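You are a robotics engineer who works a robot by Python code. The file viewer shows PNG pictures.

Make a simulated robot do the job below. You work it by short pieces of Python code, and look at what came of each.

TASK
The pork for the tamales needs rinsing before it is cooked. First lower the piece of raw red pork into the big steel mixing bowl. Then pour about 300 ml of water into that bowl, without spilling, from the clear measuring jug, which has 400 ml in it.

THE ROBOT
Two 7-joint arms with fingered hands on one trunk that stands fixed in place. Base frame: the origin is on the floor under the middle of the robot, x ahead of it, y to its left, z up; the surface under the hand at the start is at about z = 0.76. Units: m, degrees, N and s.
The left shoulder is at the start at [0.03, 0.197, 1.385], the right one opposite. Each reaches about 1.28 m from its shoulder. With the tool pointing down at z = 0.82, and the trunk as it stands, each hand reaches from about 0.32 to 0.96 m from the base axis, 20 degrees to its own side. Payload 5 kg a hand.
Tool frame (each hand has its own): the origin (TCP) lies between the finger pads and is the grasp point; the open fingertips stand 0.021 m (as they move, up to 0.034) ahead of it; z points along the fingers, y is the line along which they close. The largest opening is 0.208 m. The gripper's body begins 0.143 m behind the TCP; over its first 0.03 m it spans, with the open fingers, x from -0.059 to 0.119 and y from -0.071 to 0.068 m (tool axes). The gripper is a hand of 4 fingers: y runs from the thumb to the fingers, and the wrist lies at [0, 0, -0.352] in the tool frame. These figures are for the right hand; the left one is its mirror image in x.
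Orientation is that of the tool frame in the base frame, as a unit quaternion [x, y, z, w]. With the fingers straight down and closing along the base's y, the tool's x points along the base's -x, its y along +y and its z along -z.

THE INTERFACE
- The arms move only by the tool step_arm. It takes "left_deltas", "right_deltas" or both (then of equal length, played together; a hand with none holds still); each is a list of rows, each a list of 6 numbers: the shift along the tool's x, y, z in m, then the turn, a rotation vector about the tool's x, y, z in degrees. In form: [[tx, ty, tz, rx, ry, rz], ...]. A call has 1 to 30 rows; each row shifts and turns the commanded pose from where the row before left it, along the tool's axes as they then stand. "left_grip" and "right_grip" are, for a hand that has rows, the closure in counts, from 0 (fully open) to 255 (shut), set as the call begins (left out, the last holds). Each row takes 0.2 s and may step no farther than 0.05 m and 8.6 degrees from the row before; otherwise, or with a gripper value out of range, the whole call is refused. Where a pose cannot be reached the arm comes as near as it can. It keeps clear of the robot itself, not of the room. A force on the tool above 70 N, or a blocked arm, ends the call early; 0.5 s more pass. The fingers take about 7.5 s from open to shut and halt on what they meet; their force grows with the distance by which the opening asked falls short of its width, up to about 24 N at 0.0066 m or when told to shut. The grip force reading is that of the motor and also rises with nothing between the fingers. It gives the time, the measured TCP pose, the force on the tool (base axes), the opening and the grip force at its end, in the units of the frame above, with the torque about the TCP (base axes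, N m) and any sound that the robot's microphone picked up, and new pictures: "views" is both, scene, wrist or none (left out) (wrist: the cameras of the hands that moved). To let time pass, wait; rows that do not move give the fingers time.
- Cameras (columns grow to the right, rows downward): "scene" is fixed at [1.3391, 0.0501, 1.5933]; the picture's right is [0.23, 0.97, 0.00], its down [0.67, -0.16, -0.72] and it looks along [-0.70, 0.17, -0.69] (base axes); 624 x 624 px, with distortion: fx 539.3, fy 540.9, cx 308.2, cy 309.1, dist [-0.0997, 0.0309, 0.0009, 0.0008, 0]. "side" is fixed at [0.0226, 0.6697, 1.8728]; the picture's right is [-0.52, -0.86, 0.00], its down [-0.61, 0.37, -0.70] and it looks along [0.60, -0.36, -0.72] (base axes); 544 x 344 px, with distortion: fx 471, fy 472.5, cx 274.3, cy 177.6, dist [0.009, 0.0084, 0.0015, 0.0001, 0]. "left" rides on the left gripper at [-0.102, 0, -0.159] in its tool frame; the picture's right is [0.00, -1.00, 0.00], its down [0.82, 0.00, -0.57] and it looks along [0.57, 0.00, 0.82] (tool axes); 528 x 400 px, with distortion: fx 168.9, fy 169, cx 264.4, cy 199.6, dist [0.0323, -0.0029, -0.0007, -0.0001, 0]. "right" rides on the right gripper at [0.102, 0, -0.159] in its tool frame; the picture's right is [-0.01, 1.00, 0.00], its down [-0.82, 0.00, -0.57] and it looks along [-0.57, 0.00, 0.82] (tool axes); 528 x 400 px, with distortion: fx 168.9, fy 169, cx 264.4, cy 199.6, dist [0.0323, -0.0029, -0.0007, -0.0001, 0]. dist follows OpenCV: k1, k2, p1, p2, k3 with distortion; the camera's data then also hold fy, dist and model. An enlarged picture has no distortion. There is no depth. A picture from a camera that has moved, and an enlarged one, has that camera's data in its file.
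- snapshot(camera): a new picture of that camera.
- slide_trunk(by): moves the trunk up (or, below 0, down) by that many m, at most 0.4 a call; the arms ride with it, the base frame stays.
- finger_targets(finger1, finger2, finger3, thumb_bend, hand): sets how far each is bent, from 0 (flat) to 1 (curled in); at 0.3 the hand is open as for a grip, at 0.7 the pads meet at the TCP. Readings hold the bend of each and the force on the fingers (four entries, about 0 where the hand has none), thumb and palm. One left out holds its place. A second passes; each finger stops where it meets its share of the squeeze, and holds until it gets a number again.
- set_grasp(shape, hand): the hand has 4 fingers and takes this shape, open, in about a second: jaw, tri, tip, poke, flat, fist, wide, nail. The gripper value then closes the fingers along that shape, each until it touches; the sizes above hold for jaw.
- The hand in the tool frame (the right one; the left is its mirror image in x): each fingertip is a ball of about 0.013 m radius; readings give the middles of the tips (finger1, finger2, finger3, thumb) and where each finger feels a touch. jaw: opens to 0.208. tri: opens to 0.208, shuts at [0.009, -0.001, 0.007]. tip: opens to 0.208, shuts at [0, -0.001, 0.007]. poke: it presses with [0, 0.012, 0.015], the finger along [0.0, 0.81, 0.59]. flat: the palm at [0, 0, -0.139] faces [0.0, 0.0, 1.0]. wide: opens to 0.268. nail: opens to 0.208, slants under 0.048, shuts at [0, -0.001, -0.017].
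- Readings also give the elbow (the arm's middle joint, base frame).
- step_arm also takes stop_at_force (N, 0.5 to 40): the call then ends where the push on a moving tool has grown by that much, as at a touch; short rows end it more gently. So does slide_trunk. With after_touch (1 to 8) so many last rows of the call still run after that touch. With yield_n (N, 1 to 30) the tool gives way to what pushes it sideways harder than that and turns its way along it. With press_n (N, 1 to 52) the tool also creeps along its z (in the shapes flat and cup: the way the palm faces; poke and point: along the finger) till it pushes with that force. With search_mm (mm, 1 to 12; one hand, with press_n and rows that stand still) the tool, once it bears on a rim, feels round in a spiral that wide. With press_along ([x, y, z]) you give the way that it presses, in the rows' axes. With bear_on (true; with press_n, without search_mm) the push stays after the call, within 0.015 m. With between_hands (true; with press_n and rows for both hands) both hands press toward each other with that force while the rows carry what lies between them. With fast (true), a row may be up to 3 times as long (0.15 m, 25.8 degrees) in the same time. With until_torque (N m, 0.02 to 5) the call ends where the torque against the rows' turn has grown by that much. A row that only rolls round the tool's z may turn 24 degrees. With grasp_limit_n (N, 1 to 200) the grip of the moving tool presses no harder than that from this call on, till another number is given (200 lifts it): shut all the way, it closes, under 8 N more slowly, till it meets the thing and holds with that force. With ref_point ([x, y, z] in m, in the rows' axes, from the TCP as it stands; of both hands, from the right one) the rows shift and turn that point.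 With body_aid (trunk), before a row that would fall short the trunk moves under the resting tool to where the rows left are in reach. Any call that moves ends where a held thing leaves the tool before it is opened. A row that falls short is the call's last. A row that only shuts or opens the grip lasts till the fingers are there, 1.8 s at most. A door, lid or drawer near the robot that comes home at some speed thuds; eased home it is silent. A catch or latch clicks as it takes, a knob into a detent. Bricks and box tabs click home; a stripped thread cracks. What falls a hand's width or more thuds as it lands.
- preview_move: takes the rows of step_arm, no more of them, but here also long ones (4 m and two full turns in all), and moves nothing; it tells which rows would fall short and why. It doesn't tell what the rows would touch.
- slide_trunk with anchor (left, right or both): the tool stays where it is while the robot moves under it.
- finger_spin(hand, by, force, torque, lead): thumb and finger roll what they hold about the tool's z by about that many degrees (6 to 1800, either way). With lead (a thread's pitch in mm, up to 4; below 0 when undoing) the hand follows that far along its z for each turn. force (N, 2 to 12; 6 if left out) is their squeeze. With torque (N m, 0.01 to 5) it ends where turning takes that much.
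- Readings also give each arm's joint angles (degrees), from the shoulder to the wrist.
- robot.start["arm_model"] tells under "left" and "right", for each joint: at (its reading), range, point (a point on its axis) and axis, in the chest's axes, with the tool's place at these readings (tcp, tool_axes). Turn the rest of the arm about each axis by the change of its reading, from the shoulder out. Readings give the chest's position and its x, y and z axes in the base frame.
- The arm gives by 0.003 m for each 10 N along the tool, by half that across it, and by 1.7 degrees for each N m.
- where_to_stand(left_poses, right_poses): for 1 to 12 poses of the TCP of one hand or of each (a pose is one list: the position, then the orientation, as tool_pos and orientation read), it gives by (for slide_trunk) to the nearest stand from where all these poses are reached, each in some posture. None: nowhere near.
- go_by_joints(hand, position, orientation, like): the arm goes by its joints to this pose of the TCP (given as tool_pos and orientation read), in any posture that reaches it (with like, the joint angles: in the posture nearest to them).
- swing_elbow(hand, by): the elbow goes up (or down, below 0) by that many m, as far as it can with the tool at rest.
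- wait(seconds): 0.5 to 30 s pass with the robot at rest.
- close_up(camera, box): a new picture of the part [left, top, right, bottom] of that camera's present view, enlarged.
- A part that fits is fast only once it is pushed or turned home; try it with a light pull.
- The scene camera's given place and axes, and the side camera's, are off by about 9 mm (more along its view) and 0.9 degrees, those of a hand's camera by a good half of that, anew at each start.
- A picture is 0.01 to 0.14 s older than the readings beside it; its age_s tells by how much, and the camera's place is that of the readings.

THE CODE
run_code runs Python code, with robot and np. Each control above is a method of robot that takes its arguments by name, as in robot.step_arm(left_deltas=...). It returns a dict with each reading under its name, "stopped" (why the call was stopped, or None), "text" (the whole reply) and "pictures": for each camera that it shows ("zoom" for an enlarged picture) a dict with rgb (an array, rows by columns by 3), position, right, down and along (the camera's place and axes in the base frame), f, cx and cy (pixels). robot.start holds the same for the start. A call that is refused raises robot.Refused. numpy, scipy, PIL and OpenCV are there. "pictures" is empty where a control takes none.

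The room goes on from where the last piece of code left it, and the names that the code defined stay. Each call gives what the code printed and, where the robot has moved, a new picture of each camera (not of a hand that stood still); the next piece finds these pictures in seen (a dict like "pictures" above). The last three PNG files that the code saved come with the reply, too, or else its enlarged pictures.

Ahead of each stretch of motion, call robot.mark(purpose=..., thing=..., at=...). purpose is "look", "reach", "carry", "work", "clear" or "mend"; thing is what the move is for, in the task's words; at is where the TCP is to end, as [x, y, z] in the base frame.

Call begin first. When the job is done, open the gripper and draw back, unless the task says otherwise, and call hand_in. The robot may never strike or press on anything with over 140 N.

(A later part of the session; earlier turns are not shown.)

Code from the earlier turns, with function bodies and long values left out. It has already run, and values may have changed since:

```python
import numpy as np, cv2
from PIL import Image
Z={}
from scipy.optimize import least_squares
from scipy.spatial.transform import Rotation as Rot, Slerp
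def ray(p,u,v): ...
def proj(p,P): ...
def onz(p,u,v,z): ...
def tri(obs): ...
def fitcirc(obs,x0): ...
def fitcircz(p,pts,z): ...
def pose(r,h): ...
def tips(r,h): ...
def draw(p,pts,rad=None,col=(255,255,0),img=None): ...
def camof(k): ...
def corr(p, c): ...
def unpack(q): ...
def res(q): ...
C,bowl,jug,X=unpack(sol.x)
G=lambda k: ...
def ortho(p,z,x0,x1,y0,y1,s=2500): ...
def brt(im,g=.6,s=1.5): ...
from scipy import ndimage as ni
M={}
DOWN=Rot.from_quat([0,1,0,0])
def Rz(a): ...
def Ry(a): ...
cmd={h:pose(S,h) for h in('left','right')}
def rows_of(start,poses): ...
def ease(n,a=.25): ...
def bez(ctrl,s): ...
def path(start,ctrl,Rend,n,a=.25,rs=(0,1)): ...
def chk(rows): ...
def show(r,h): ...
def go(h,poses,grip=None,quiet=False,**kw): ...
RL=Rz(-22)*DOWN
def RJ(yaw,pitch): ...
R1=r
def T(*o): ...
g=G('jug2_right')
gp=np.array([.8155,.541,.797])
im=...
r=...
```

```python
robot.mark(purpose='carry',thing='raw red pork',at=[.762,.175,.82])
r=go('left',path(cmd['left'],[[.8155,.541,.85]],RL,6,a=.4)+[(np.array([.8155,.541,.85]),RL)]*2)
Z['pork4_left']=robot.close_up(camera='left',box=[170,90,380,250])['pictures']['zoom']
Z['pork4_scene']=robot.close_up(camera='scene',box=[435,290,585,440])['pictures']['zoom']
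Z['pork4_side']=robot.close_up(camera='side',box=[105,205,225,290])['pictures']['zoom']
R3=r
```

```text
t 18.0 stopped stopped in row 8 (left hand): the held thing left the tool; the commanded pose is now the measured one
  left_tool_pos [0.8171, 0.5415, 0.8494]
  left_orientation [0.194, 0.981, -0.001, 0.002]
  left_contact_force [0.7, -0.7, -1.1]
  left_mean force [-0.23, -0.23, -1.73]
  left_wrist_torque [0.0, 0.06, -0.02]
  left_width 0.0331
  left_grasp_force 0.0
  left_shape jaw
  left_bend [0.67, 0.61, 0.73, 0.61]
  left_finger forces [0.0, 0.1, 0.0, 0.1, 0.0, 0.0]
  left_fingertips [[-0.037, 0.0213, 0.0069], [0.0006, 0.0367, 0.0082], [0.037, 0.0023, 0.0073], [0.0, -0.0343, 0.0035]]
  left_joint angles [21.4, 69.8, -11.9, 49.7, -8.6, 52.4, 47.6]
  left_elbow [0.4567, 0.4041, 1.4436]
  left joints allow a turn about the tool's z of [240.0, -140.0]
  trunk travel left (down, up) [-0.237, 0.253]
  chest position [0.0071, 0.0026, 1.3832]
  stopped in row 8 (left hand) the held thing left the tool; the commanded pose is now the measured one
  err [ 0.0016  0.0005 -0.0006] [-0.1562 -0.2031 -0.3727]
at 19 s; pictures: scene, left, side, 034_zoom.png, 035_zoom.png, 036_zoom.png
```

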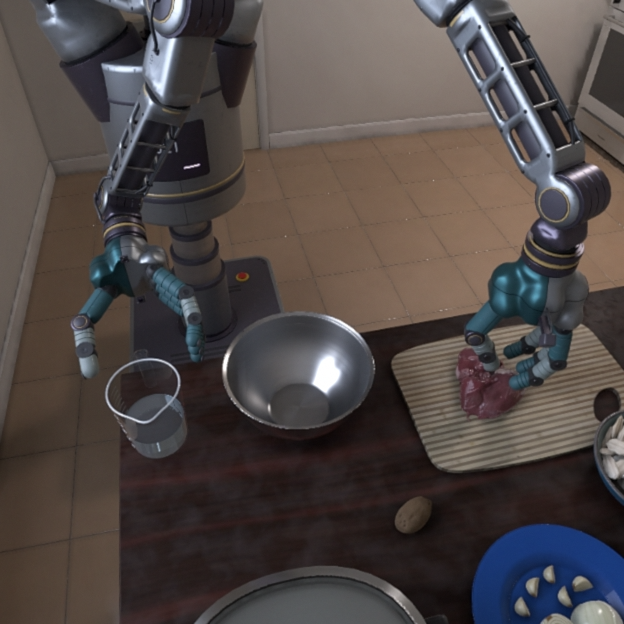

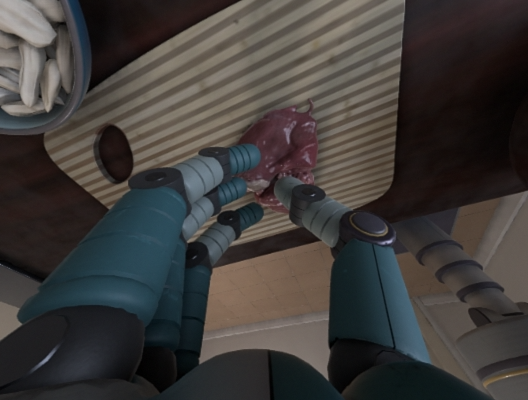

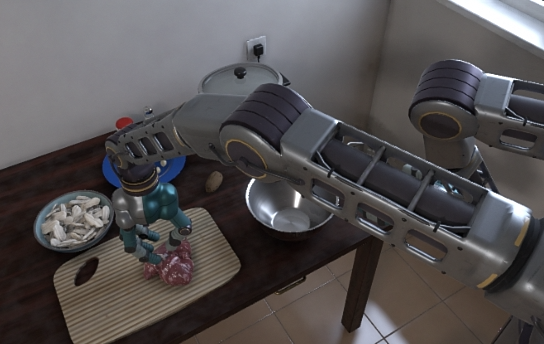

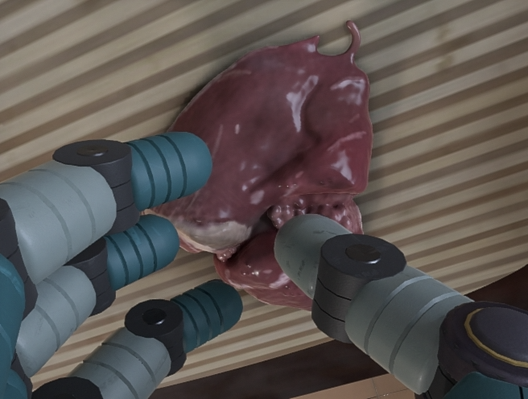

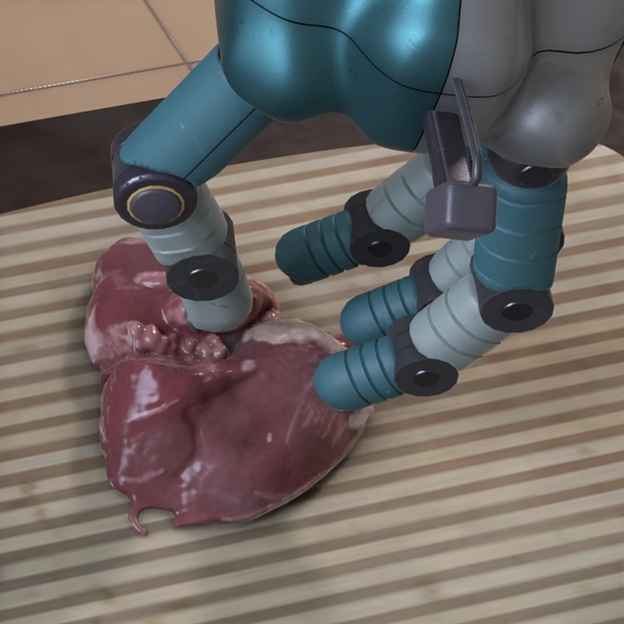

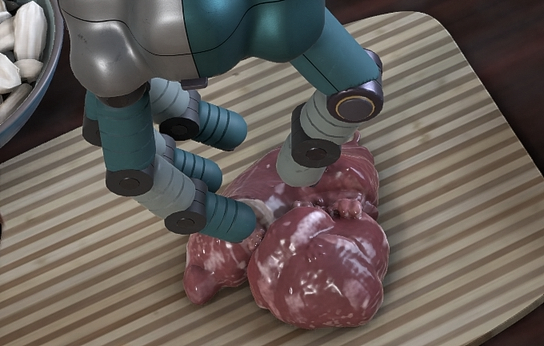

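```python
ks=['pork_left','pork2_left','pork_scene','pork_side','pork_right']
feat={'tail':[(388,84),(786/2,88/2),(173,468),(374,51),(149/2,648/2)],
'corner':[(362,80),(716/2,110/2),(213,463),(348,60),(196/2,656/2)],
'dot':[(259,172),(533/2,450/2),(331,277),(270,117),(595/2,571/2)]}
FP={n:tri([(G(k),*uv) for k,uv in zip(ks,o)])[0] for n,o in feat.items()}
off={k:np.mean([np.array(feat[n][i])-proj(G(k),FP[n])[0] for n in feat],0) for i,k in enumerate(ks)}
print(FP,off)
def pmask(rgb):
    lab=cv2.cvtColor(cv2.GaussianBlur(rgb,(5,5),0),cv2.COLOR_RGB2LAB).astype(float)
    m=(lab[...,1]-128)>0.75*(lab[...,2]-128)+1
    m&=lab[...,1]>130
    m=ni.binary_opening(m,iterations=2);l,n=ni.label(m);h,w=m.shape
    cnt=np.bincount(l[h//3:2*h//3,w//3:2*w//3].ravel());cnt[0]=0
    return ni.binary_fill_holes(ni.binary_closing(l==cnt.argmax(),iterations=10))
M['pork2_left']=pmask(Z['pork2_left']['rgb'])
xs=np.arange(.90,.72,-.0005);ys=np.arange(.62,.44,-.0005);XX,YY=np.meshgrid(xs,ys,indexing='ij')
zs=np.arange(.770,.832,.001);sc=[];ins=[]
gray={k:np.log(cv2.GaussianBlur(Z[k]['rgb'][...,1].astype(np.float32),(0,0),1)+10) for k in ks}
Md={k:ni.binary_dilation(M[k],iterations=3).astype(np.uint8) for k in ks}
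gb=lambda a,s:cv2.GaussianBlur(a,(0,0),s)
for z in zs:
    P=np.stack([XX.ravel(),YY.ravel(),np.full(XX.size,z)],1);I=[];i_=np.ones(XX.shape,bool)
    for k in ks:
        uv=(proj(G(k),P)+off[k]).astype(np.float32);u=uv[:,0].reshape(XX.shape);v=uv[:,1].reshape(XX.shape)
        i_&=cv2.remap(Md[k],u,v,cv2.INTER_NEAREST)>0
        a=cv2.remap(gray[k],u,v,cv2.INTER_LINEAR);a=a-gb(a,4);a=a/np.sqrt(gb(a*a,4)+1e-4);I.append(a)
    s=sum(np.maximum(gb(I[i]*I[j],5),0)**2 for i in range(5) for j in range(i))
    sc.append(s*(i_|(z<.777)));ins.append(i_)
sc=np.array(sc);cost=(-sc/3).transpose(1,2,0)
def sgm(c):
    D=np.abs(np.arange(len(zs))[:,None]-np.arange(len(zs))[None]);pen=np.minimum(.06*D**1.5,2.5).astype(np.float32)
    L=c.copy()
    for i in range(1,len(c)):
        m=(L[i-1][:,:,None]+pen[None]).min(1);L[i]=c[i]+m-m.min(1,keepdims=True)
    return L
tot=sgm(cost)+sgm(cost[::-1])[::-1]+(sgm(cost.transpose(1,0,2))+sgm(cost.transpose(1,0,2)[::-1])[::-1]).transpose(1,0,2)
H=ni.median_filter(zs[tot.argmin(2)],7)
hm=cv2.applyColorMap(np.clip((H-.773)/.055*255,0,255).astype(np.uint8),cv2.COLORMAP_TURBO)[...,::-1]
uv=(proj(G('pork_left'),np.stack([XX.ravel(),YY.ravel(),H.ravel()],1))+off['pork_left']).astype(np.float32)
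tex=cv2.remap(np.ascontiguousarray(Z['pork_left']['rgb']),uv[:,0].reshape(XX.shape),uv[:,1].reshape(XX.shape),cv2.INTER_LINEAR)
Image.fromarray(cv2.resize(np.hstack([hm,tex]),None,fx=2,fy=2)).save('a.png')
print('     ',' '.join('%3d'%round(y*1000) for y in ys[::10]))
for i in range(0,len(xs),10): print('%.3f'%xs[i],' '.join('%3d'%round(h*1000-773) for h in H[i,::10]))
Hh=np.where(H>.778,H-.774,0);print('vol',Hh.sum()*.0005**2*1e6,'com',(Hh*XX).sum()/Hh.sum(),(Hh*YY).sum()/Hh.sum())
```

```text
{'tail': array([0.8728, 0.4554, 0.7754]), 'corner': array([0.8746, 0.4705, 0.7761]), 'dot': array([0.8319, 0.529 , 0.8135])} {'pork_left': array([-0.7109, -0.4313]), 'pork2_left': array([ 1.6976, -1.2028]), 'pork_scene': array([ 0.346 , -0.9169]), 'pork_side': array([-0.4831,  0.385 ]), 'pork_right': array([-0.4027, -0.3223])}
      620 615 610 605 600 595 590 585 580 575 570 565 560 555 550 545 540 535 530 525 520 515 510 505 500 495 490 485 480 475 470 465 460 455 450 445
0.900   2   2   2   2   2   2   2   2   2   2   2   2   2   2   2   2   2   2   2   2   2   2   2   2   2   2   2   2   2   2   2   2   2   2   2   2
0.895   2   2   2   2   2   2   2   2   2   2   2   2   2   2   2   2   2   2   2   2   2   2   2   2   2   2   2   2   2   2   2   2   2   2   2   2
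0.890   2   2   2   2   2   2   2   2   2   2   2   2   2   2   2   2   2   2   2   2   2   3   3   1   2   2   2   2   2   2   2   2   2   2   2   2
0.885   2   2   2   2   2   2   2   2   2   2   2   2   2   2   2   1   1   2   3   6   6   5  10  10  10   2   1   2   2   2   2   2   2   2   2   2
0.880   2   2   2   2   2   2   2   2   2   2   2   2   2   2   3  10  12  12  10  11  12  14  15  16  11  12   6   1   1   2   2   2   2   2   2   2
0.875   2   2   2   2   2   2   2   3   2   1   2   2   6  11  12  13  13  17  20  19  21  20  19  19  16  14  14   8   1   1   1   2   2   2   2   2
0.870   2   2   2   2   2   2   2   2   1   2   5  13  18  20  24  24  24  25  25  24  25  25  24  21  21  17  14  13   1   1   2   2   2   2   2   2
0.865   2   2   2   2   2   2   2   3   5   9  13  19  21  25  29  31  32  30  27  27  26  25  25  24  23  18  18  13  10   1   1   2   2   2   2   2
0.860   2   2   2   2   2   3   5  16  14  13  20  25  30  31  31  33  33  31  29  27  27  25  25  24  24  18  18  20  17  16   2   2   2   2   2   2
0.855   2   2   2   2   3   5  15  18  19  22  33  35  36  36  36  35  35  34  33  31  32  30  27  26  26  24  24  20  16  15  14  11   2   2   2   2
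0.850   2   2   2   2   3  14  24  28  21  29  39  42  43  41  39  36  37  36  34  33  32  30  28  27  27  24  25  25  22  14  14  10   2   2   2   2
0.845   2   2   2   2  14  17  27  33  35  36  44  44  45  45  43  41  40  38  35  34  32  32  29  29  28  27  28  25  23  19  21   8   5   2   2   2
0.840   2   2   2   8  15  22  27  33  38  41  45  48  49  47  47  43  41  39  39  39  39  39  36  39  35  34  30  30  25  22  21   9   2   2   2   2
0.835   2   2   2  14  17  21  28  32  37  41  44  49  50  49  48  45  42  40  41  41  40  38  36  43  35  38  38  38  34  31  21   9   1   2   2   2
0.830   2   1   2  14  17  18  26  31  36  40  42  47  51  49  47  46  45  40  40  41  40  38  43  43  47  42  40  38  32  29  27   9   2   2   2   2
0.825   1   1   2  14  16  17  22  27  31  37  39  45  50  50  46  43  43  40  39  35  37  38  41  39  40  42  41  42  19  19  18   8   1   2   2   2
0.820   1   1   1  15  16  18  22  25  28  34  38  41  46  45  45  40  38  35  35  35  35  35  35  35  37  42  41  36  20  19  18   8   1   2   2   2
0.815   1   1   1   4   4   4   4  19  25  30  35  40  46  42  40  35  34  34  35  36  34  32  32  34  36  34  36  28  21  21  18   2   2   2   2   2
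0.810   1   2   1   1   1   1   1   2  15  25  34  35  38  39  35  34  33  35  35  35  35  32  31  30  30  33  36  27  26  26  11   2   2   2   2   2
0.805   1   1   1   1   1   1   1   1  10  24  31  36  37  37  35  34  33  36  34  34  34  33  30  31  30  30  30  26  27  27   2   2   2   2   2   2
0.800   1   1   1   1   1   1   1   1   4  28  36  38  38  47  50  51  51  51  51  44  44  33  33  34  33  32  30  26  21   2   2   2   2   2   2   2
0.795   1   1   1   1   1   1   1   1  14  28  35  37  40  40  46  51  51  51  51  50  45  39  32  33  34  33  30  19   7   1   2   1   1   2   1   2
0.790   1   1   1   1   1   1   1   1  13  28  33  38  40  41  46  50  50  51  50  46  45  41  37  32  33  33  28  17   2   2   1   1   1   1   1   1
0.785   1   1   1   1   1   1   1   1  -1  27  28  36  38  40  45  47  49  44  44  44  42  38  34  31  31  33  28  16   2   2   1   1   1   1   1   1
0.780   1   1   1   1   1   1   1   0   5  15  24  28  36  40  39  45  45  44  44  43  40  39  34  31  19  27  27   2   2   1   1   1   1   1   1   1
0.775   1   1   1   1   1   1   1   1   1  10  16  28  27   0  18  26  31  44  43  43  39  38  36  36  19  19  18   2   1   1   1   1   1   1   1   1
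0.770   1   1   1   1   1   1   1   1   0   1  17  25  26  -3  14  16  18   7  43  42  41  37  35  35  20  19  18   3   1   1   1   1   1   1   1   1
0.765   1   1   1   1   1   1   1   1   1   1  16  25  28  28  12  14  18  17  43  41  39  36  35  33  22  21  18   1   1   1   1   1   1   1   1   1
0.760   1   1   1   1   1   1   1   1   1   1   8  16  26  -1  -1  11  22  14  41  50  31  35  32  29   8   9   2   1   1   1   1   1   1   1   1   1
0.755   1   1   1   1   1   1   1   1   1   1   1   9  15   0   0  33  31   6  40  44  16  32  26  27   7   1   1   1   1   1   1   1   1   1   1   1
0.750   0   1   1   1   1   1   1   1   1   1   1   1   2   3   7  31  30  35  35  35  33  27  19   1   2   1   1   1   1   1   1   1   1   1   1   1
0.745   1   1   1   1   1   1   1   1   1   0   1   1   1   1   8  10  29  34  35  33  31  19  18   1   1   1   1   1   1   1   1   1   1   1   1   1
0.740   0   0   1   0   0   1   1   1   1   0   0   1   1   0   6   8  25  30  30  29  21  19   1   1   1   1   1   1   1   1   1   1   1   1   1   1
0.735  -1  -1   1   0   1   1   1   1   1   1   0   0   1   1   1   2   5  12  19  24  21   2   1   1   1   1   1   1   1   1   1   1   1   1   1   1
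0.730   3   3   3   2   1   0   0   1   0   1   1   0   0   0   1   1   1   1   1   1   1   1   1   1   1   1   1   1   1   1   1   1   1   1   1   1
0.725   3   3   3   2   2   2  -1   0   0   0   1   0   0   0   1   0   0   0   1   1   1   1   1   1   1   1   1   1   1   1   1   1   1   1   1   1
0.720   3   3   3   1   2   2  -1   0   0   0   0   1   0   0   0   0   0   0   0   1   1   1   1   1   1   1   1   1   1   1   1   1   1   1   1   0
vol 422.2455000000004 com 0.8151437996378976 0.531603035141888
at 19 s; pictures: a.png
```

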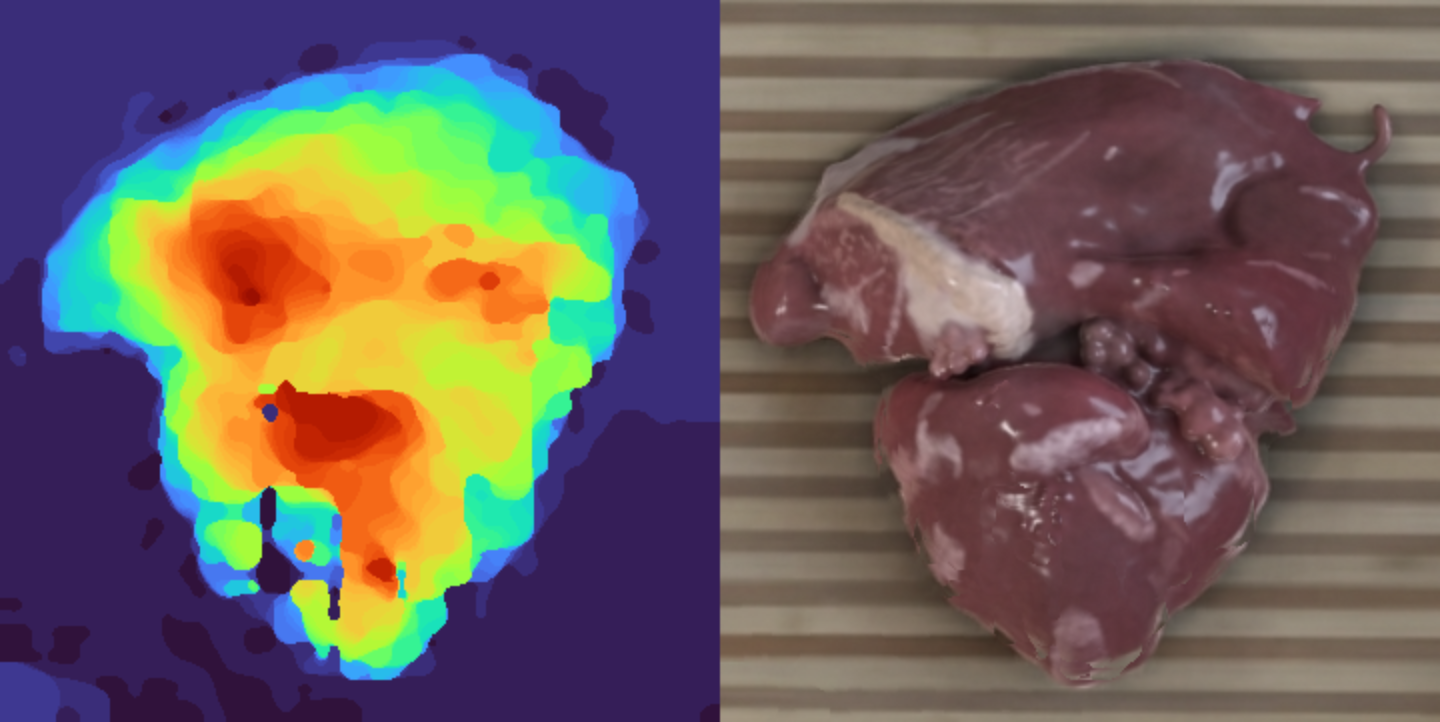

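```python
old=[onz(G('pork_scene'),173,468,.7755),onz(G('pork_scene'),213,463,.776),onz(G('pork_scene'),331,277,.8135),onz(G('pork_side'),155,222,.783),onz(G('pork_side'),291,168,.82),onz(G('pork2_left'),393,44,.7755),onz(G('pork_side'),349,150,.806)]
new=[onz(G('pork4_scene'),143,532,.7755),onz(G('pork4_scene'),176,524,.776),onz(G('pork4_scene'),248,366,.8135),onz(G('pork4_side'),199,285,.783),onz(G('pork4_side'),302,232,.82),onz(G('pork4_left'),351,24,.7755),onz(G('pork4_side'),349,207,.806)]
old=np.array(old)[:,:2];new=np.array(new)[:,:2];c0=np.array([.815,.5316])
def tf(q,P): 
    c,s=np.cos(q[2]),np.sin(q[2]);return (np.array(P)-c0)@np.array([[c,s],[-s,c]])+c0+q[:2]
s=least_squares(lambda q:(tf(q,old)-new).ravel(),[0,0,0]);q=s.x;print(q[:2],np.degrees(q[2]),s.fun.round(4))
notch=tf(q,[.808,.579]);com=tf(q,c0);print('notch',notch,'com',com)
ims=[]
for yaw,ctr in((-180-8,None),(-180-16,None)):
    Rn=Rz(yaw)*DOWN;n=Rn.apply([0,1,0])[:2]
    ctr=notch+n*.054;print(yaw,ctr,'com offset',Rn.inv().apply(np.r_[com-ctr,0]))
    # draw in old frame
    inv=lambda P:tf([0,0,-q[2]],np.array(P)-q[:2])
    im=cv2.copyMakeBorder(tex.copy(),60,60,60,60,cv2.BORDER_CONSTANT)
    for w in(.094,.066,.05):
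        for t in Rn.apply([[-.037,w,0],[0,w,0],[.037,w,0],[0,-w-.002,0]]):
            P=inv(ctr+t[:2]);cv2.circle(im,(int((.62-P[1])*2000+60),int((.9-P[0])*2000+60)),26,(255,255,0),1)
    cv2.circle(im,(int((.62-c0[1])*2000+60),int((.9-c0[0])*2000+60)),4,(0,255,0),-1)
    ims.append(im)
Image.fromarray(np.hstack(ims)).save('a.png')
print(robot.preview_move(left_deltas=rows_of(cmd['left'],[(np.array([.81,.53,.88]),Rz(-100)*DOWN)]+[(np.array(p),Rz(-192)*DOWN) for p in([.80,.52,.87],[.80,.52,.794],[.8,.5,.95],[.76,.17,.95],[.76,.17,.82])]))['text'])
```

```text
[-0.0119 -0.0047] 7.974760429834304 [-0.0004  0.0007 -0.0006 -0.0007 -0.0007 -0.0002  0.001   0.003   0.0018 -0.0039  0.0001  0.0012 -0.0011 -0.0001]
notch [0.7895 0.5729] com [0.8031 0.5269]
-188 [0.782  0.5194] com offset [ 0.0198 -0.0104  0.    ]
-196 [0.7747 0.521 ] com offset [ 0.0257 -0.0135  0.    ]
every row is in reach
left fingertips at the last pose, as now bent (base frame): [[0.721, 0.17, 0.811], [0.755, 0.153, 0.812], [0.793, 0.154, 0.811], [0.763, 0.191, 0.815]]
at 19 s; pictures: scene, left, side, a.png
```

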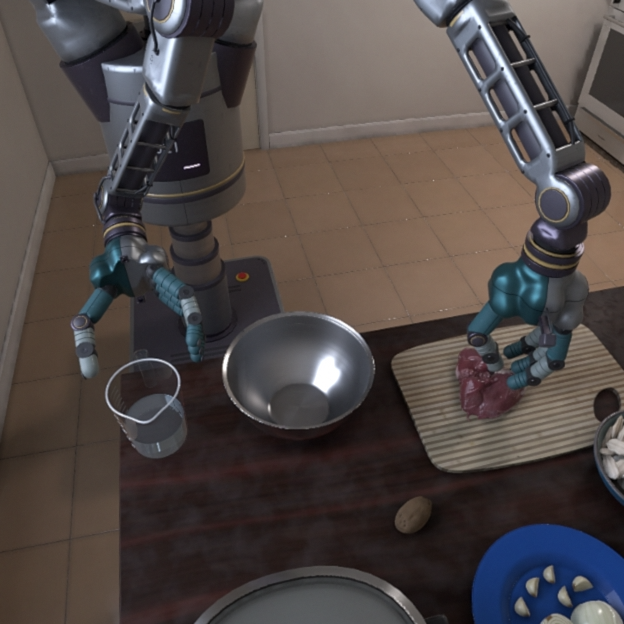

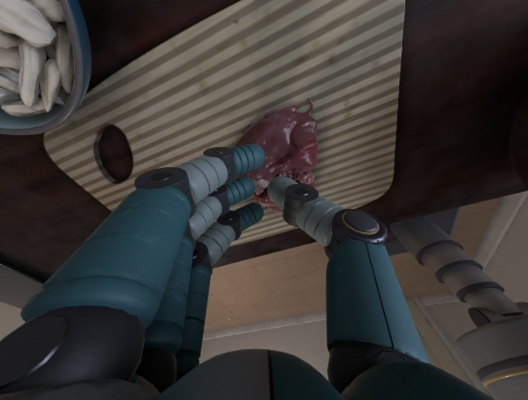

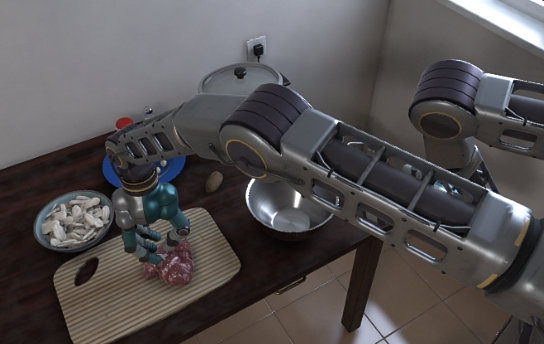

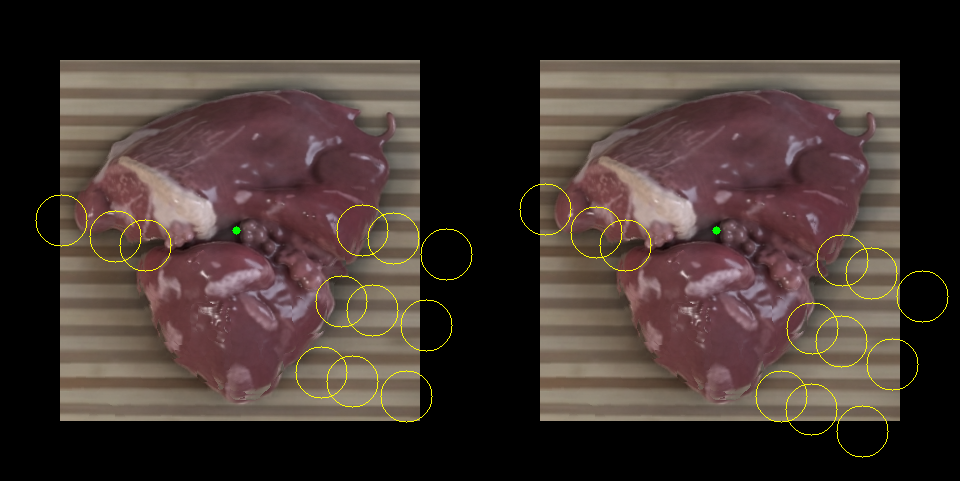

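```python
RL0=Rz(-170)*DOWN
def tilt(R,a): return R*Rot.from_euler('x',-a,degrees=True)   # thumb side lower
RL2=tilt(RL0,1.2)
print(RL2.apply([0,-.1,0]))
ctr=tf(q,[.802,.579])+RL0.apply([0,1,0])[:2]*.056;print(ctr)
p0=cmd['left'][0]
PL=path(cmd['left'],[p0+[0,0,.03],np.r_[ctr,.875],np.r_[ctr,.85]],RL2,23,a=.2)
print(chk(rows_of(cmd['left'],PL)))
robot.mark(purpose='mend',thing='raw red pork',at=[float(ctr[0]),float(ctr[1]),.794])
r=go('left',PL,grip=60)
Z['pork5_left']=robot.close_up(camera='left',box=[150,75,380,250])['pictures']['zoom']
im=None
for w in(.092,.07):
    im=draw(G('pork5_left'),np.r_[ctr,.795]+RL2.apply([[-.037,w,.008],[0,w,.008],[.037,w,.008],[0,-w-.002,.006]]),.013,img=im)
Image.fromarray(cv2.resize(im,None,fx=1.6,fy=1.6,interpolation=cv2.INTER_CUBIC)).save('a.png')
```

```text
[-0.0174  0.0985 -0.0021]
[0.7933 0.5169]
(23, np.float64(0.003043396269660004), np.float64(7.498752027690237))
t 24.2 stopped None
  left_tool_pos [0.7924, 0.5176, 0.8507]
  left_orientation [0.996, 0.085, 0.0, 0.011]
  left_contact_force [0.7, -0.7, -0.3]
  left_wrist_torque [0.02, 0.01, 0.05]
  left_width 0.159
  left_grasp_force 0.2
  left_shape jaw
  left_bend [0.4, 0.4, 0.4, 0.4]
  left_finger forces [0.1, 0.0, 0.1, 0.0, 0.0, 0.0]
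  left_fingertips [[-0.0369, 0.0925, 0.0092], [-0.0004, 0.0919, 0.0095], [0.0376, 0.0921, 0.0095], [-0.0009, -0.0954, 0.0055]]
  left_joint angles [32.2, 65.9, 13.4, 59.3, -37.5, 51.9, -85.0]
  left_elbow [0.4206, 0.4705, 1.4503]
  left joints allow a turn about the tool's z of [90.0, -290.0]
  trunk travel left (down, up) [-0.237, 0.253]
  chest position [0.0067, 0.0028, 1.3832]
  err [-0.0009  0.0007  0.0007] [-0.0739  0.096  -0.2454]
at 24 s; pictures: scene, left, side, a.png
```

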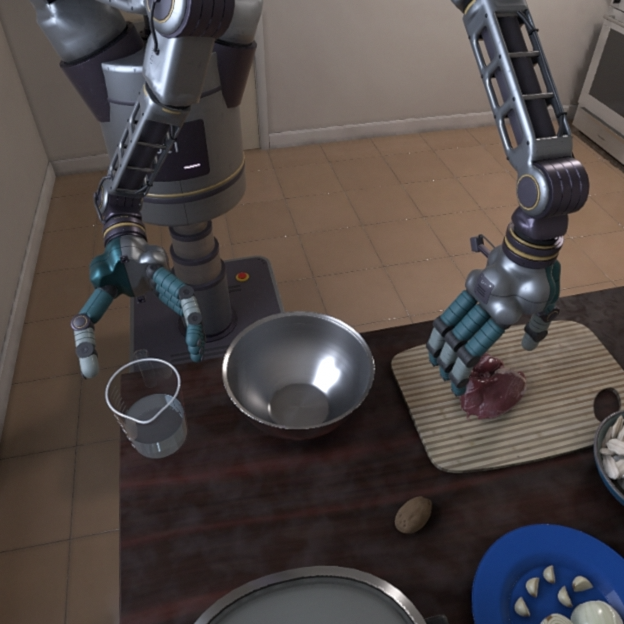

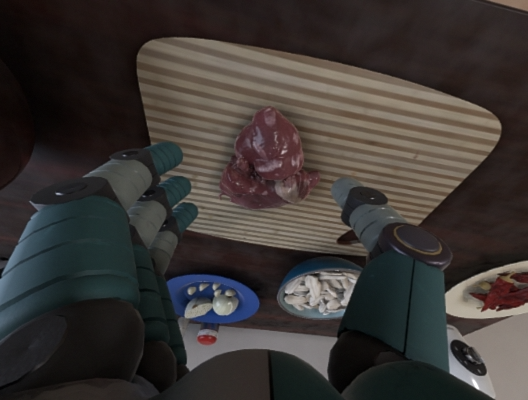

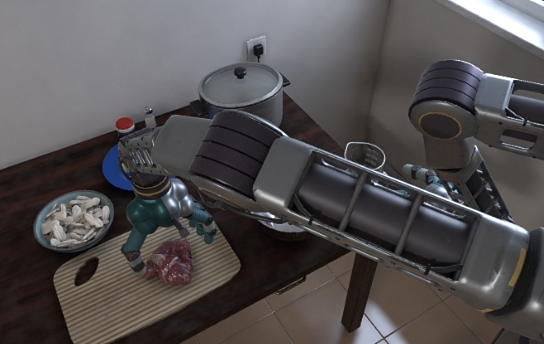

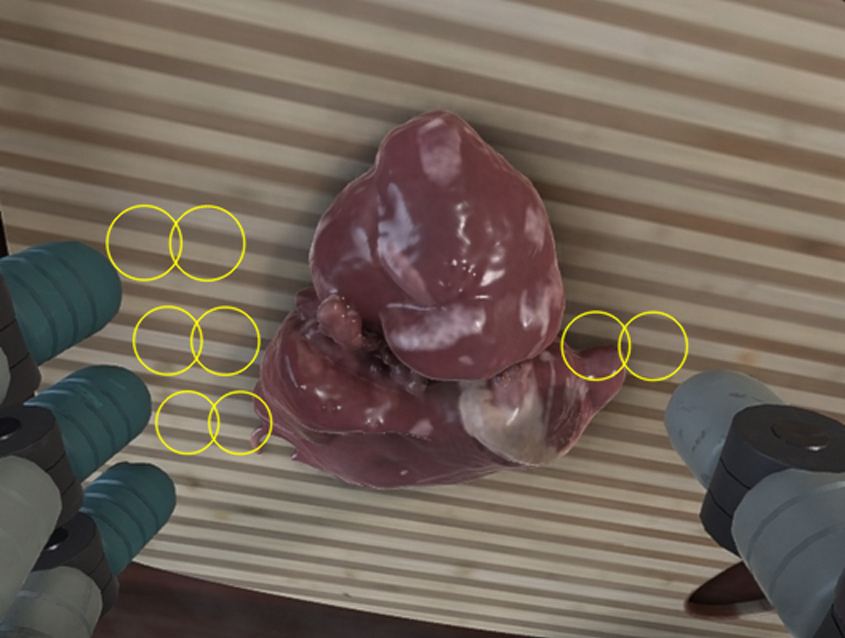

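```python
r=go('left',path(cmd['left'],[np.r_[ctr,.797]],RL2,6,a=.4),quiet=True)
print(r['left_tool_pos'],r['left_contact_force'],r['stopped'])
r=go('left',[cmd['left']]*3,press_n=3)
print(r['text'])
cmd['left']=pose(r,'left')
```

```text
[0.7917, 0.5176, 0.7957] [-0.8, 1.0, -0.9] None
t 26.9 stopped None
  left_tool_pos [0.7932, 0.5182, 0.7936]
  left_orientation [0.996, 0.088, 0.001, 0.011]
  left_contact_force [-0.6, -0.2, 1.1]
  left_mean force [0.33, 0.04, 0.35]
  left_wrist_torque [0.14, 0.01, 0.02]
  left_width 0.159
  left_grasp_force 0.0
  left_shape jaw
  left_bend [0.4, 0.4, 0.4, 0.4]
  left_finger forces [0.0, 0.0, 0.1, 0.0, 1.7, 0.1]
  left_fingertips [[-0.0369, 0.0925, 0.0092], [-0.0004, 0.0919, 0.0095], [0.0376, 0.0921, 0.0095], [-0.0009, -0.0954, 0.0055]]
  left_touch [None, None, None, [0.0015, -0.1056, 0.0211]]
  left_joint angles [33.1, 71.7, 13.8, 54.8, -39.2, 50.6, -85.2]
  left_elbow [0.4278, 0.4696, 1.4052]
  left joints allow a turn about the tool's z of [90.0, -290.0]
  trunk travel left (down, up) [-0.237, 0.253]
  chest position [0.0068, 0.0026, 1.3836]
  err [-0.0001  0.0013 -0.0034] [-0.0642 -0.0146  0.0984]
t: 26.9
left_tool_pos: [0.7932, 0.5182, 0.7936]
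left_orientation: [0.996, 0.088, 0.001, 0.011]
left_contact_force: [-0.6, -0.2, 1.1]
left_mean force: [0.33, 0.04, 0.35]
left_wrist_torque: [0.14, 0.01, 0.02]
left_width: 0.159
left_grasp_force: 0.0
left_shape: jaw
left_bend: [0.4, 0.4, 0.4, 0.4]
left_finger forces: [0.0, 0.0, 0.1, 0.0, 1.7, 0.1]
left_fingertips: [[-0.0369, 0.0925, 0.0092], [-0.0004, 0.0919, 0.0095], [0.0376, 0.0921, 0.0095], [-0.0009, -0.0954, 0.0055]]
left_touch: [-, -, -, [0.0015, -0.1056, 0.0211]]
left_joint angles: [33.1, 71.7, 13.8, 54.8, -39.2, 50.6, -85.2]
left_elbow: [0.4278, 0.4696, 1.4052]
right_tool_pos: [0.6665, -0.0993, 0.874]
right_orientation: [-0.026, 0.819, 0.02, 0.572]
right_contact_force: [0.3, 0.2, 0.9]
right_mean force: [-0.01, 0.38, -0.04]
right_wrist_torque: [0.05, 0.0, 0.02]
right_width: 0.1574
right_grasp_force: 0.1
right_shape: jaw
right_bend: [0.39, 0.39, 0.39, 0.4]
right_finger forces: [0.0, 0.0, 0.1, 0.1, 0.0, 0.0]
right_fingertips: [[0.0373, 0.0921, 0.0078], [0.0001, 0.0915, 0.0084], [-0.0366, 0.093, 0.008], [0.0006, -0.0939, 0.0058]]
right_joint angles: [-35.1, 96.5, -31.9, 125.9, 21.4, -91.3, -62.7]
right_elbow: [0.4311, 0.0708, 1.3856]
left joints allow a turn about the tool's z of: [90.0, -290.0]
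trunk travel left (down, up): [-0.237, 0.253]
chest position: [0.0068, 0.0026, 1.3836]
chest axes: [[1.0, 0.0, -0.0043], [0.0, 1.0, -0.0021], [0.0043, 0.0021, 1.0]]
at 27 s; pictures: scene, left, side
```

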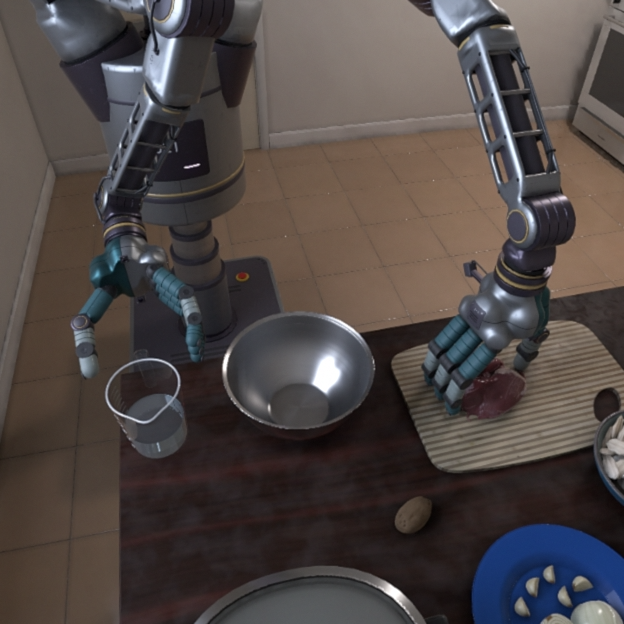

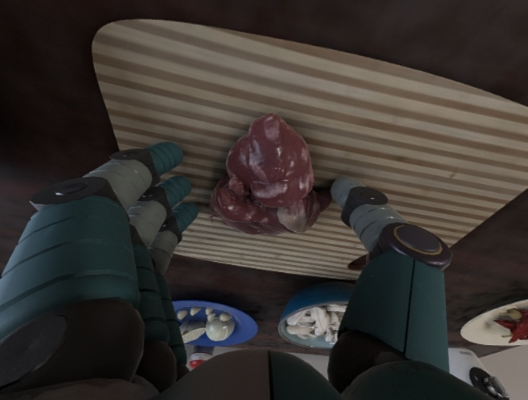

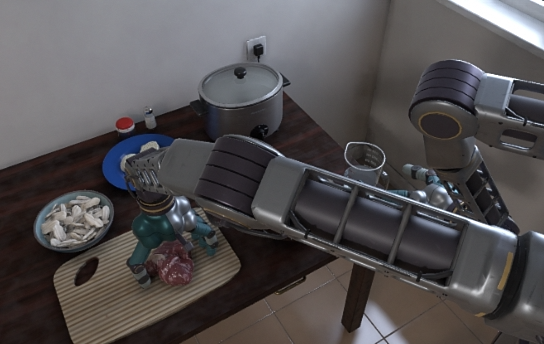

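```python
p,R=cmd['left']
r=go('left',path(cmd['left'],[p+[0,0,-.001]],tilt(R,1.0),12),grip=255,grasp_limit_n=16)
R4=r
Z['pork6_left']=robot.close_up(camera='left',box=[160,90,380,260])['pictures']['zoom']
Z['pork6_scene']=robot.close_up(camera='scene',box=[420,300,570,450])['pictures']['zoom']
Z['pork6_side']=robot.close_up(camera='side',box=[115,220,225,300])['pictures']['zoom']
```

```text
t 34.6 stopped None
  left_tool_pos [0.7937, 0.5189, 0.793]
  left_orientation [0.996, 0.089, 0.002, 0.012]
  left_contact_force [0.3, 1.2, 4.3]
  left_wrist_torque [0.46, 0.11, -0.04]
  left_width 0.0771
  left_grasp_force 15.5
  left_shape jaw
  left_bend [0.65, 0.58, 0.56, 0.5]
  left_finger forces [0.1, 0.0, 0.1, 0.0, 5.8, 0.0]
  left_fingertips [[-0.037, 0.0259, 0.0092], [0.0, 0.0451, 0.0084], [0.0369, 0.0501, 0.0078], [0.0003, -0.0647, 0.0053]]
  left_touch [None, None, None, [-0.0009, -0.073, 0.0217]]
  left_joint angles [33.3, 71.7, 13.9, 54.7, -39.1, 50.6, -85.4]
  left_elbow [0.4245, 0.4687, 1.4037]
  left joints allow a turn about the tool's z of [90.0, -290.0]
  trunk travel left (down, up) [-0.237, 0.253]
  chest position [0.0065, 0.0025, 1.3836]
  err [0.0005 0.0007 0.0004] [0.8802 0.0534 0.1162]
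at 35 s; pictures: scene, left, side, 047_zoom.png, 048_zoom.png, 049_zoom.png
```

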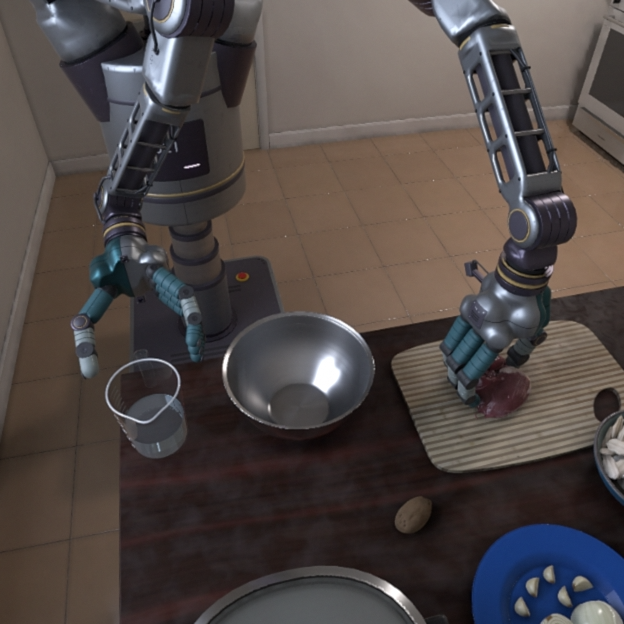

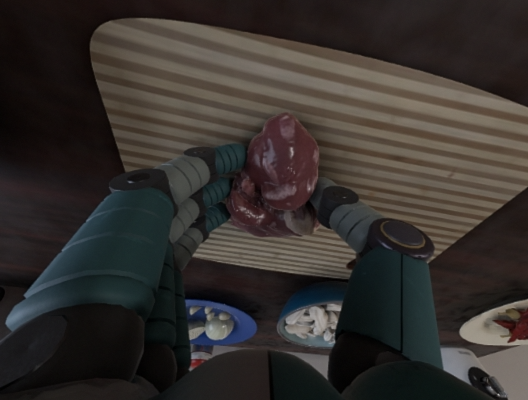

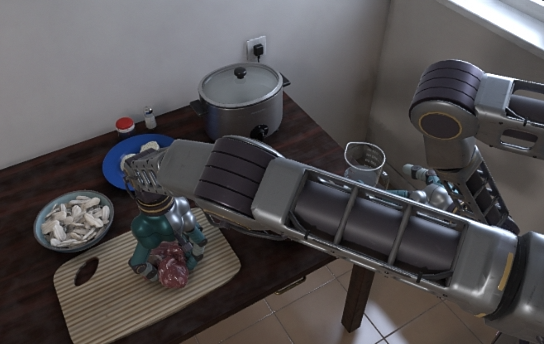

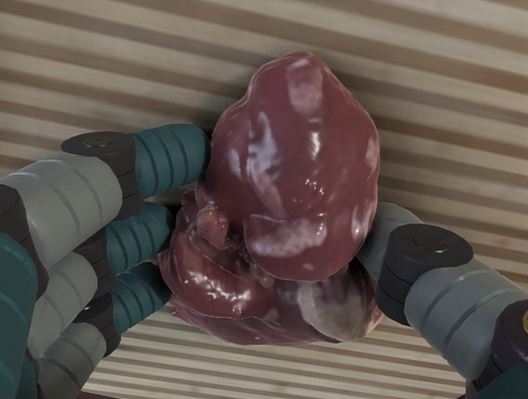

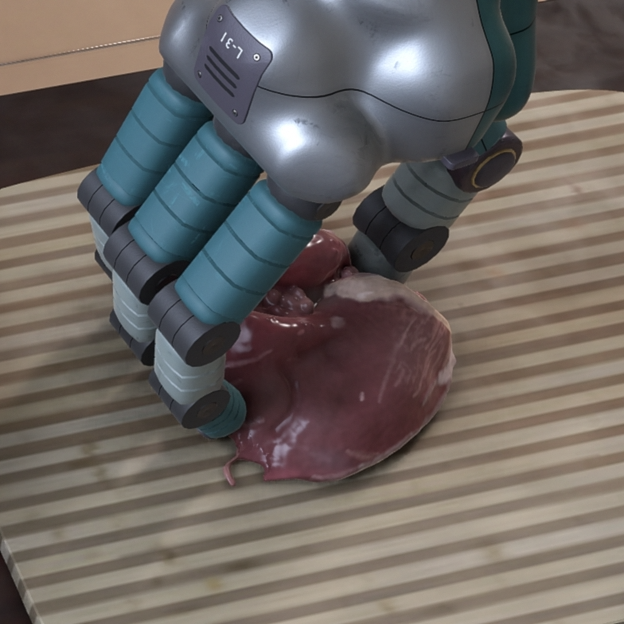

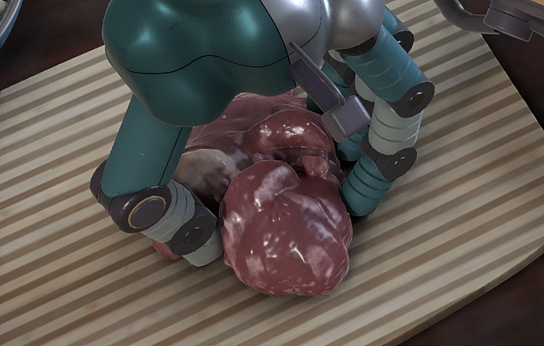

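```python
robot.mark(purpose='carry',thing='raw red pork',at=[.75,.165,.82])
p,R=cmd['left']
PP=path(cmd['left'],[p+[0,0,.027]],R,9,a=.5)
r=go('left',PP+[PP[-1]]*3)
R5=r
Z['pork7_left']=robot.close_up(camera='left',box=[160,90,380,260])['pictures']['zoom']
Z['pork7_scene']=robot.close_up(camera='scene',box=[420,300,570,450])['pictures']['zoom']
```

```text
t 37.2 stopped None
  left_tool_pos [0.7938, 0.5171, 0.8194]
  left_orientation [0.996, 0.089, 0.002, 0.021]
  left_contact_force [0.2, -0.4, -3.9]
  left_mean force [-0.11, -0.09, -3.98]
  left_wrist_torque [-0.07, -0.01, 0.01]
  left_width 0.0716
  left_grasp_force 16.3
  left_shape jaw
  left_bend [0.65, 0.58, 0.58, 0.52]
  left_finger forces [0.1, 0.1, 0.0, 0.0, 0.0, 0.0]
  left_fingertips [[-0.0371, 0.0252, 0.009], [-0.0001, 0.0446, 0.0084], [0.0374, 0.0441, 0.0077], [-0.0001, -0.063, 0.0044]]
  left_joint angles [33.6, 69.2, 14.7, 56.5, -38.1, 51.5, -85.9]
  left_elbow [0.4177, 0.4711, 1.4269]
  left joints allow a turn about the tool's z of [90.0, -290.0]
  trunk travel left (down, up) [-0.237, 0.253]
  chest position [0.0069, 0.003, 1.3828]
  err [ 0.0006 -0.0011 -0.0002] [-0.1469 -0.0374  0.1144]
at 37 s; pictures: scene, left, side, 052_zoom.png, 053_zoom.png
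```

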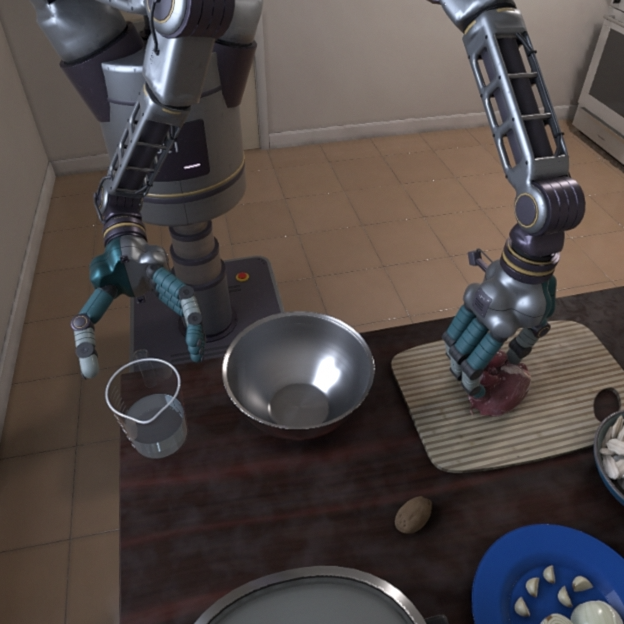

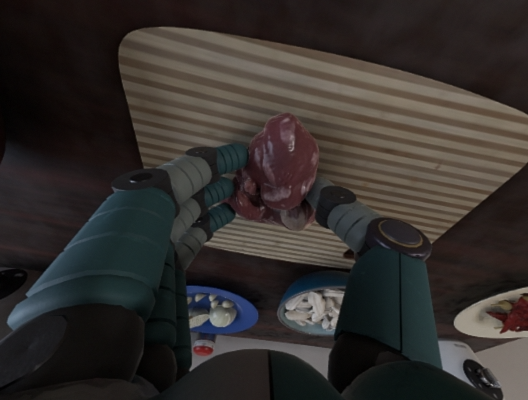

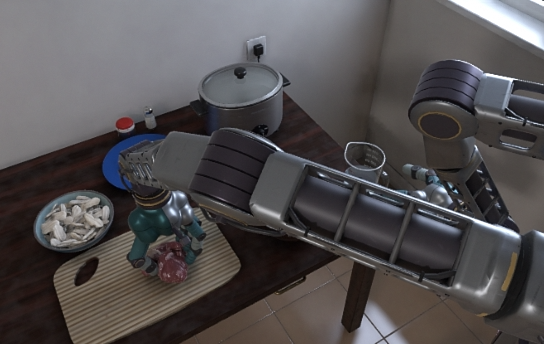

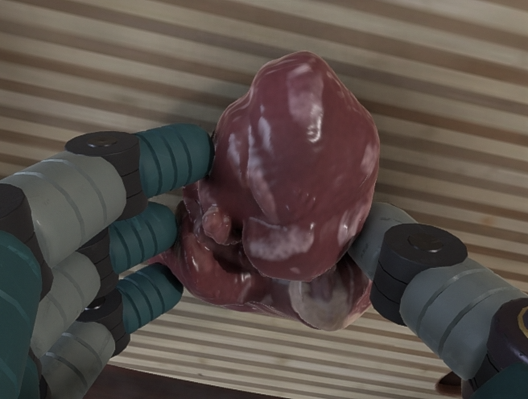

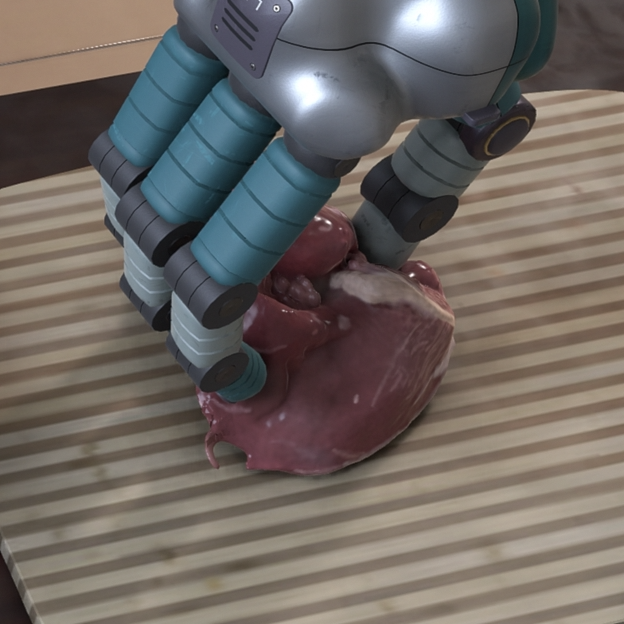

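```python
r=robot.wait(seconds=2);show(r,'left')
Z['pork8_left']=robot.close_up(camera='left',box=[160,90,380,260])['pictures']['zoom']
Z['pork8_scene']=robot.close_up(camera='scene',box=[420,300,570,450])['pictures']['zoom']
Z['pork8_right']=robot.close_up(camera='right',box=[448,85,528,145])['pictures']['zoom']
```

```text
t 39.2 stopped None
  left_tool_pos [0.7938, 0.5171, 0.8194]
  left_orientation [0.996, 0.089, 0.002, 0.021]
  left_contact_force [-0.8, 0.3, -4.2]
  left_mean force [0.07, 0.48, -4.05]
  left_wrist_torque [-0.07, -0.05, 0.05]
  left_width 0.0706
  left_grasp_force 15.7
  left_shape jaw
  left_bend [0.65, 0.58, 0.58, 0.52]
  left_finger forces [0.0, 0.1, 0.0, 0.0, 0.1, 0.1]
  left_fingertips [[-0.0369, 0.0237, 0.0095], [-0.0001, 0.0429, 0.0091], [0.0376, 0.0428, 0.0073], [-0.0001, -0.063, 0.0044]]
  left_joint angles [33.6, 69.2, 14.7, 56.6, -38.1, 51.5, -85.9]
  left_elbow [0.4177, 0.4711, 1.4269]
  trunk travel left (down, up) [-0.237, 0.253]
  chest position [0.0069, 0.003, 1.3828]
at 39 s; pictures: scene, side, 056_zoom.png, 057_zoom.png, 058_zoom.png
```

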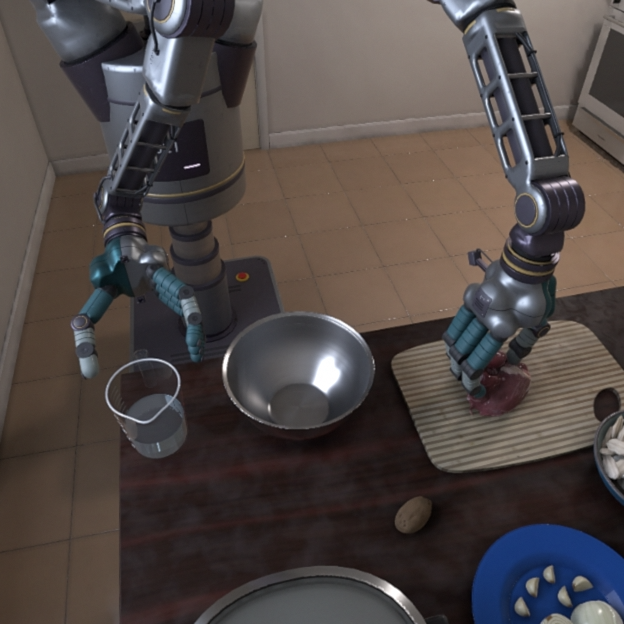

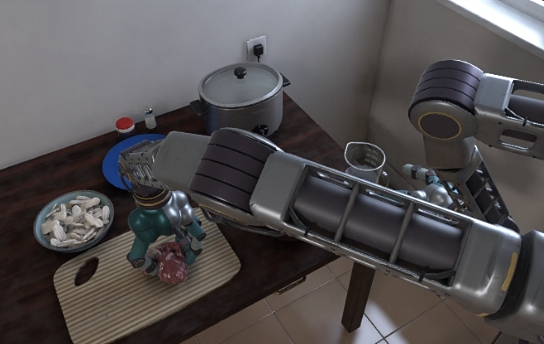

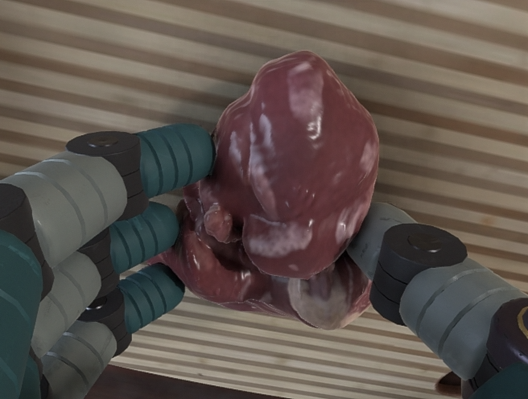

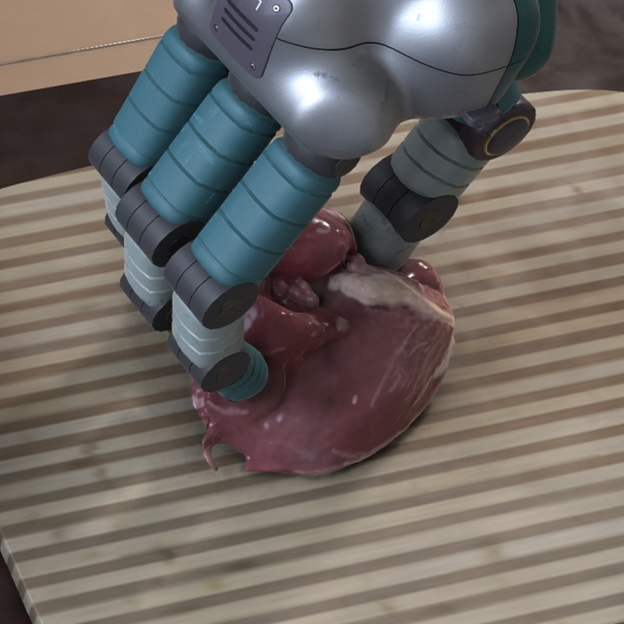

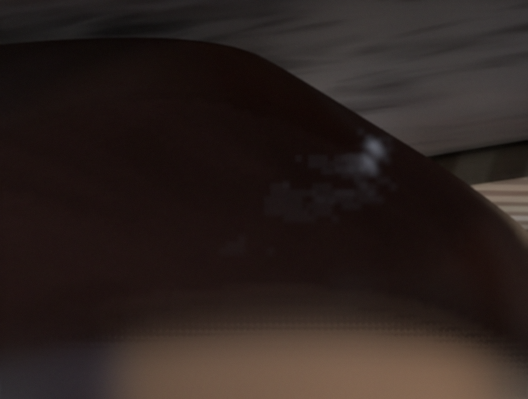

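```python
p,R=cmd['left']
PP=path(cmd['left'],[p+[0,0,.025]],R,7,a=.5)
r=go('left',PP+[PP[-1]]*4)
R6=r
Z['pork9_left']=robot.close_up(camera='left',box=[160,90,380,260])['pictures']['zoom']
Z['pork9_scene']=robot.close_up(camera='scene',box=[420,300,570,450])['pictures']['zoom']
```

```text
t 41.9 stopped None
  left_tool_pos [0.792, 0.5178, 0.8442]
  left_orientation [0.996, 0.089, 0.003, 0.021]
  left_contact_force [-0.7, -0.9, -3.3]
  left_mean force [-0.02, -0.08, -3.47]
  left_wrist_torque [-0.04, -0.02, 0.05]
  left_width 0.0582
  left_grasp_force 16.5
  left_shape jaw
  left_bend [0.65, 0.62, 0.63, 0.54]
  left_finger forces [0.0, 0.1, 0.0, 0.0, 0.0, 0.1]
  left_fingertips [[-0.0373, 0.0246, 0.0114], [0.0001, 0.0354, 0.0077], [0.0371, 0.0336, 0.0072], [0.0005, -0.0541, 0.0044]]
  left_joint angles [33.3, 66.8, 14.9, 58.4, -37.8, 52.1, -85.6]
  left_elbow [0.4172, 0.4757, 1.4416]
  left joints allow a turn about the tool's z of [90.0, -290.0]
  trunk travel left (down, up) [-0.237, 0.253]
  chest position [0.0068, 0.003, 1.3828]
  err [-0.0012 -0.0004 -0.0004] [-0.1368 -0.1515  0.1166]
at 42 s; pictures: scene, left, side, 061_zoom.png, 062_zoom.png
```

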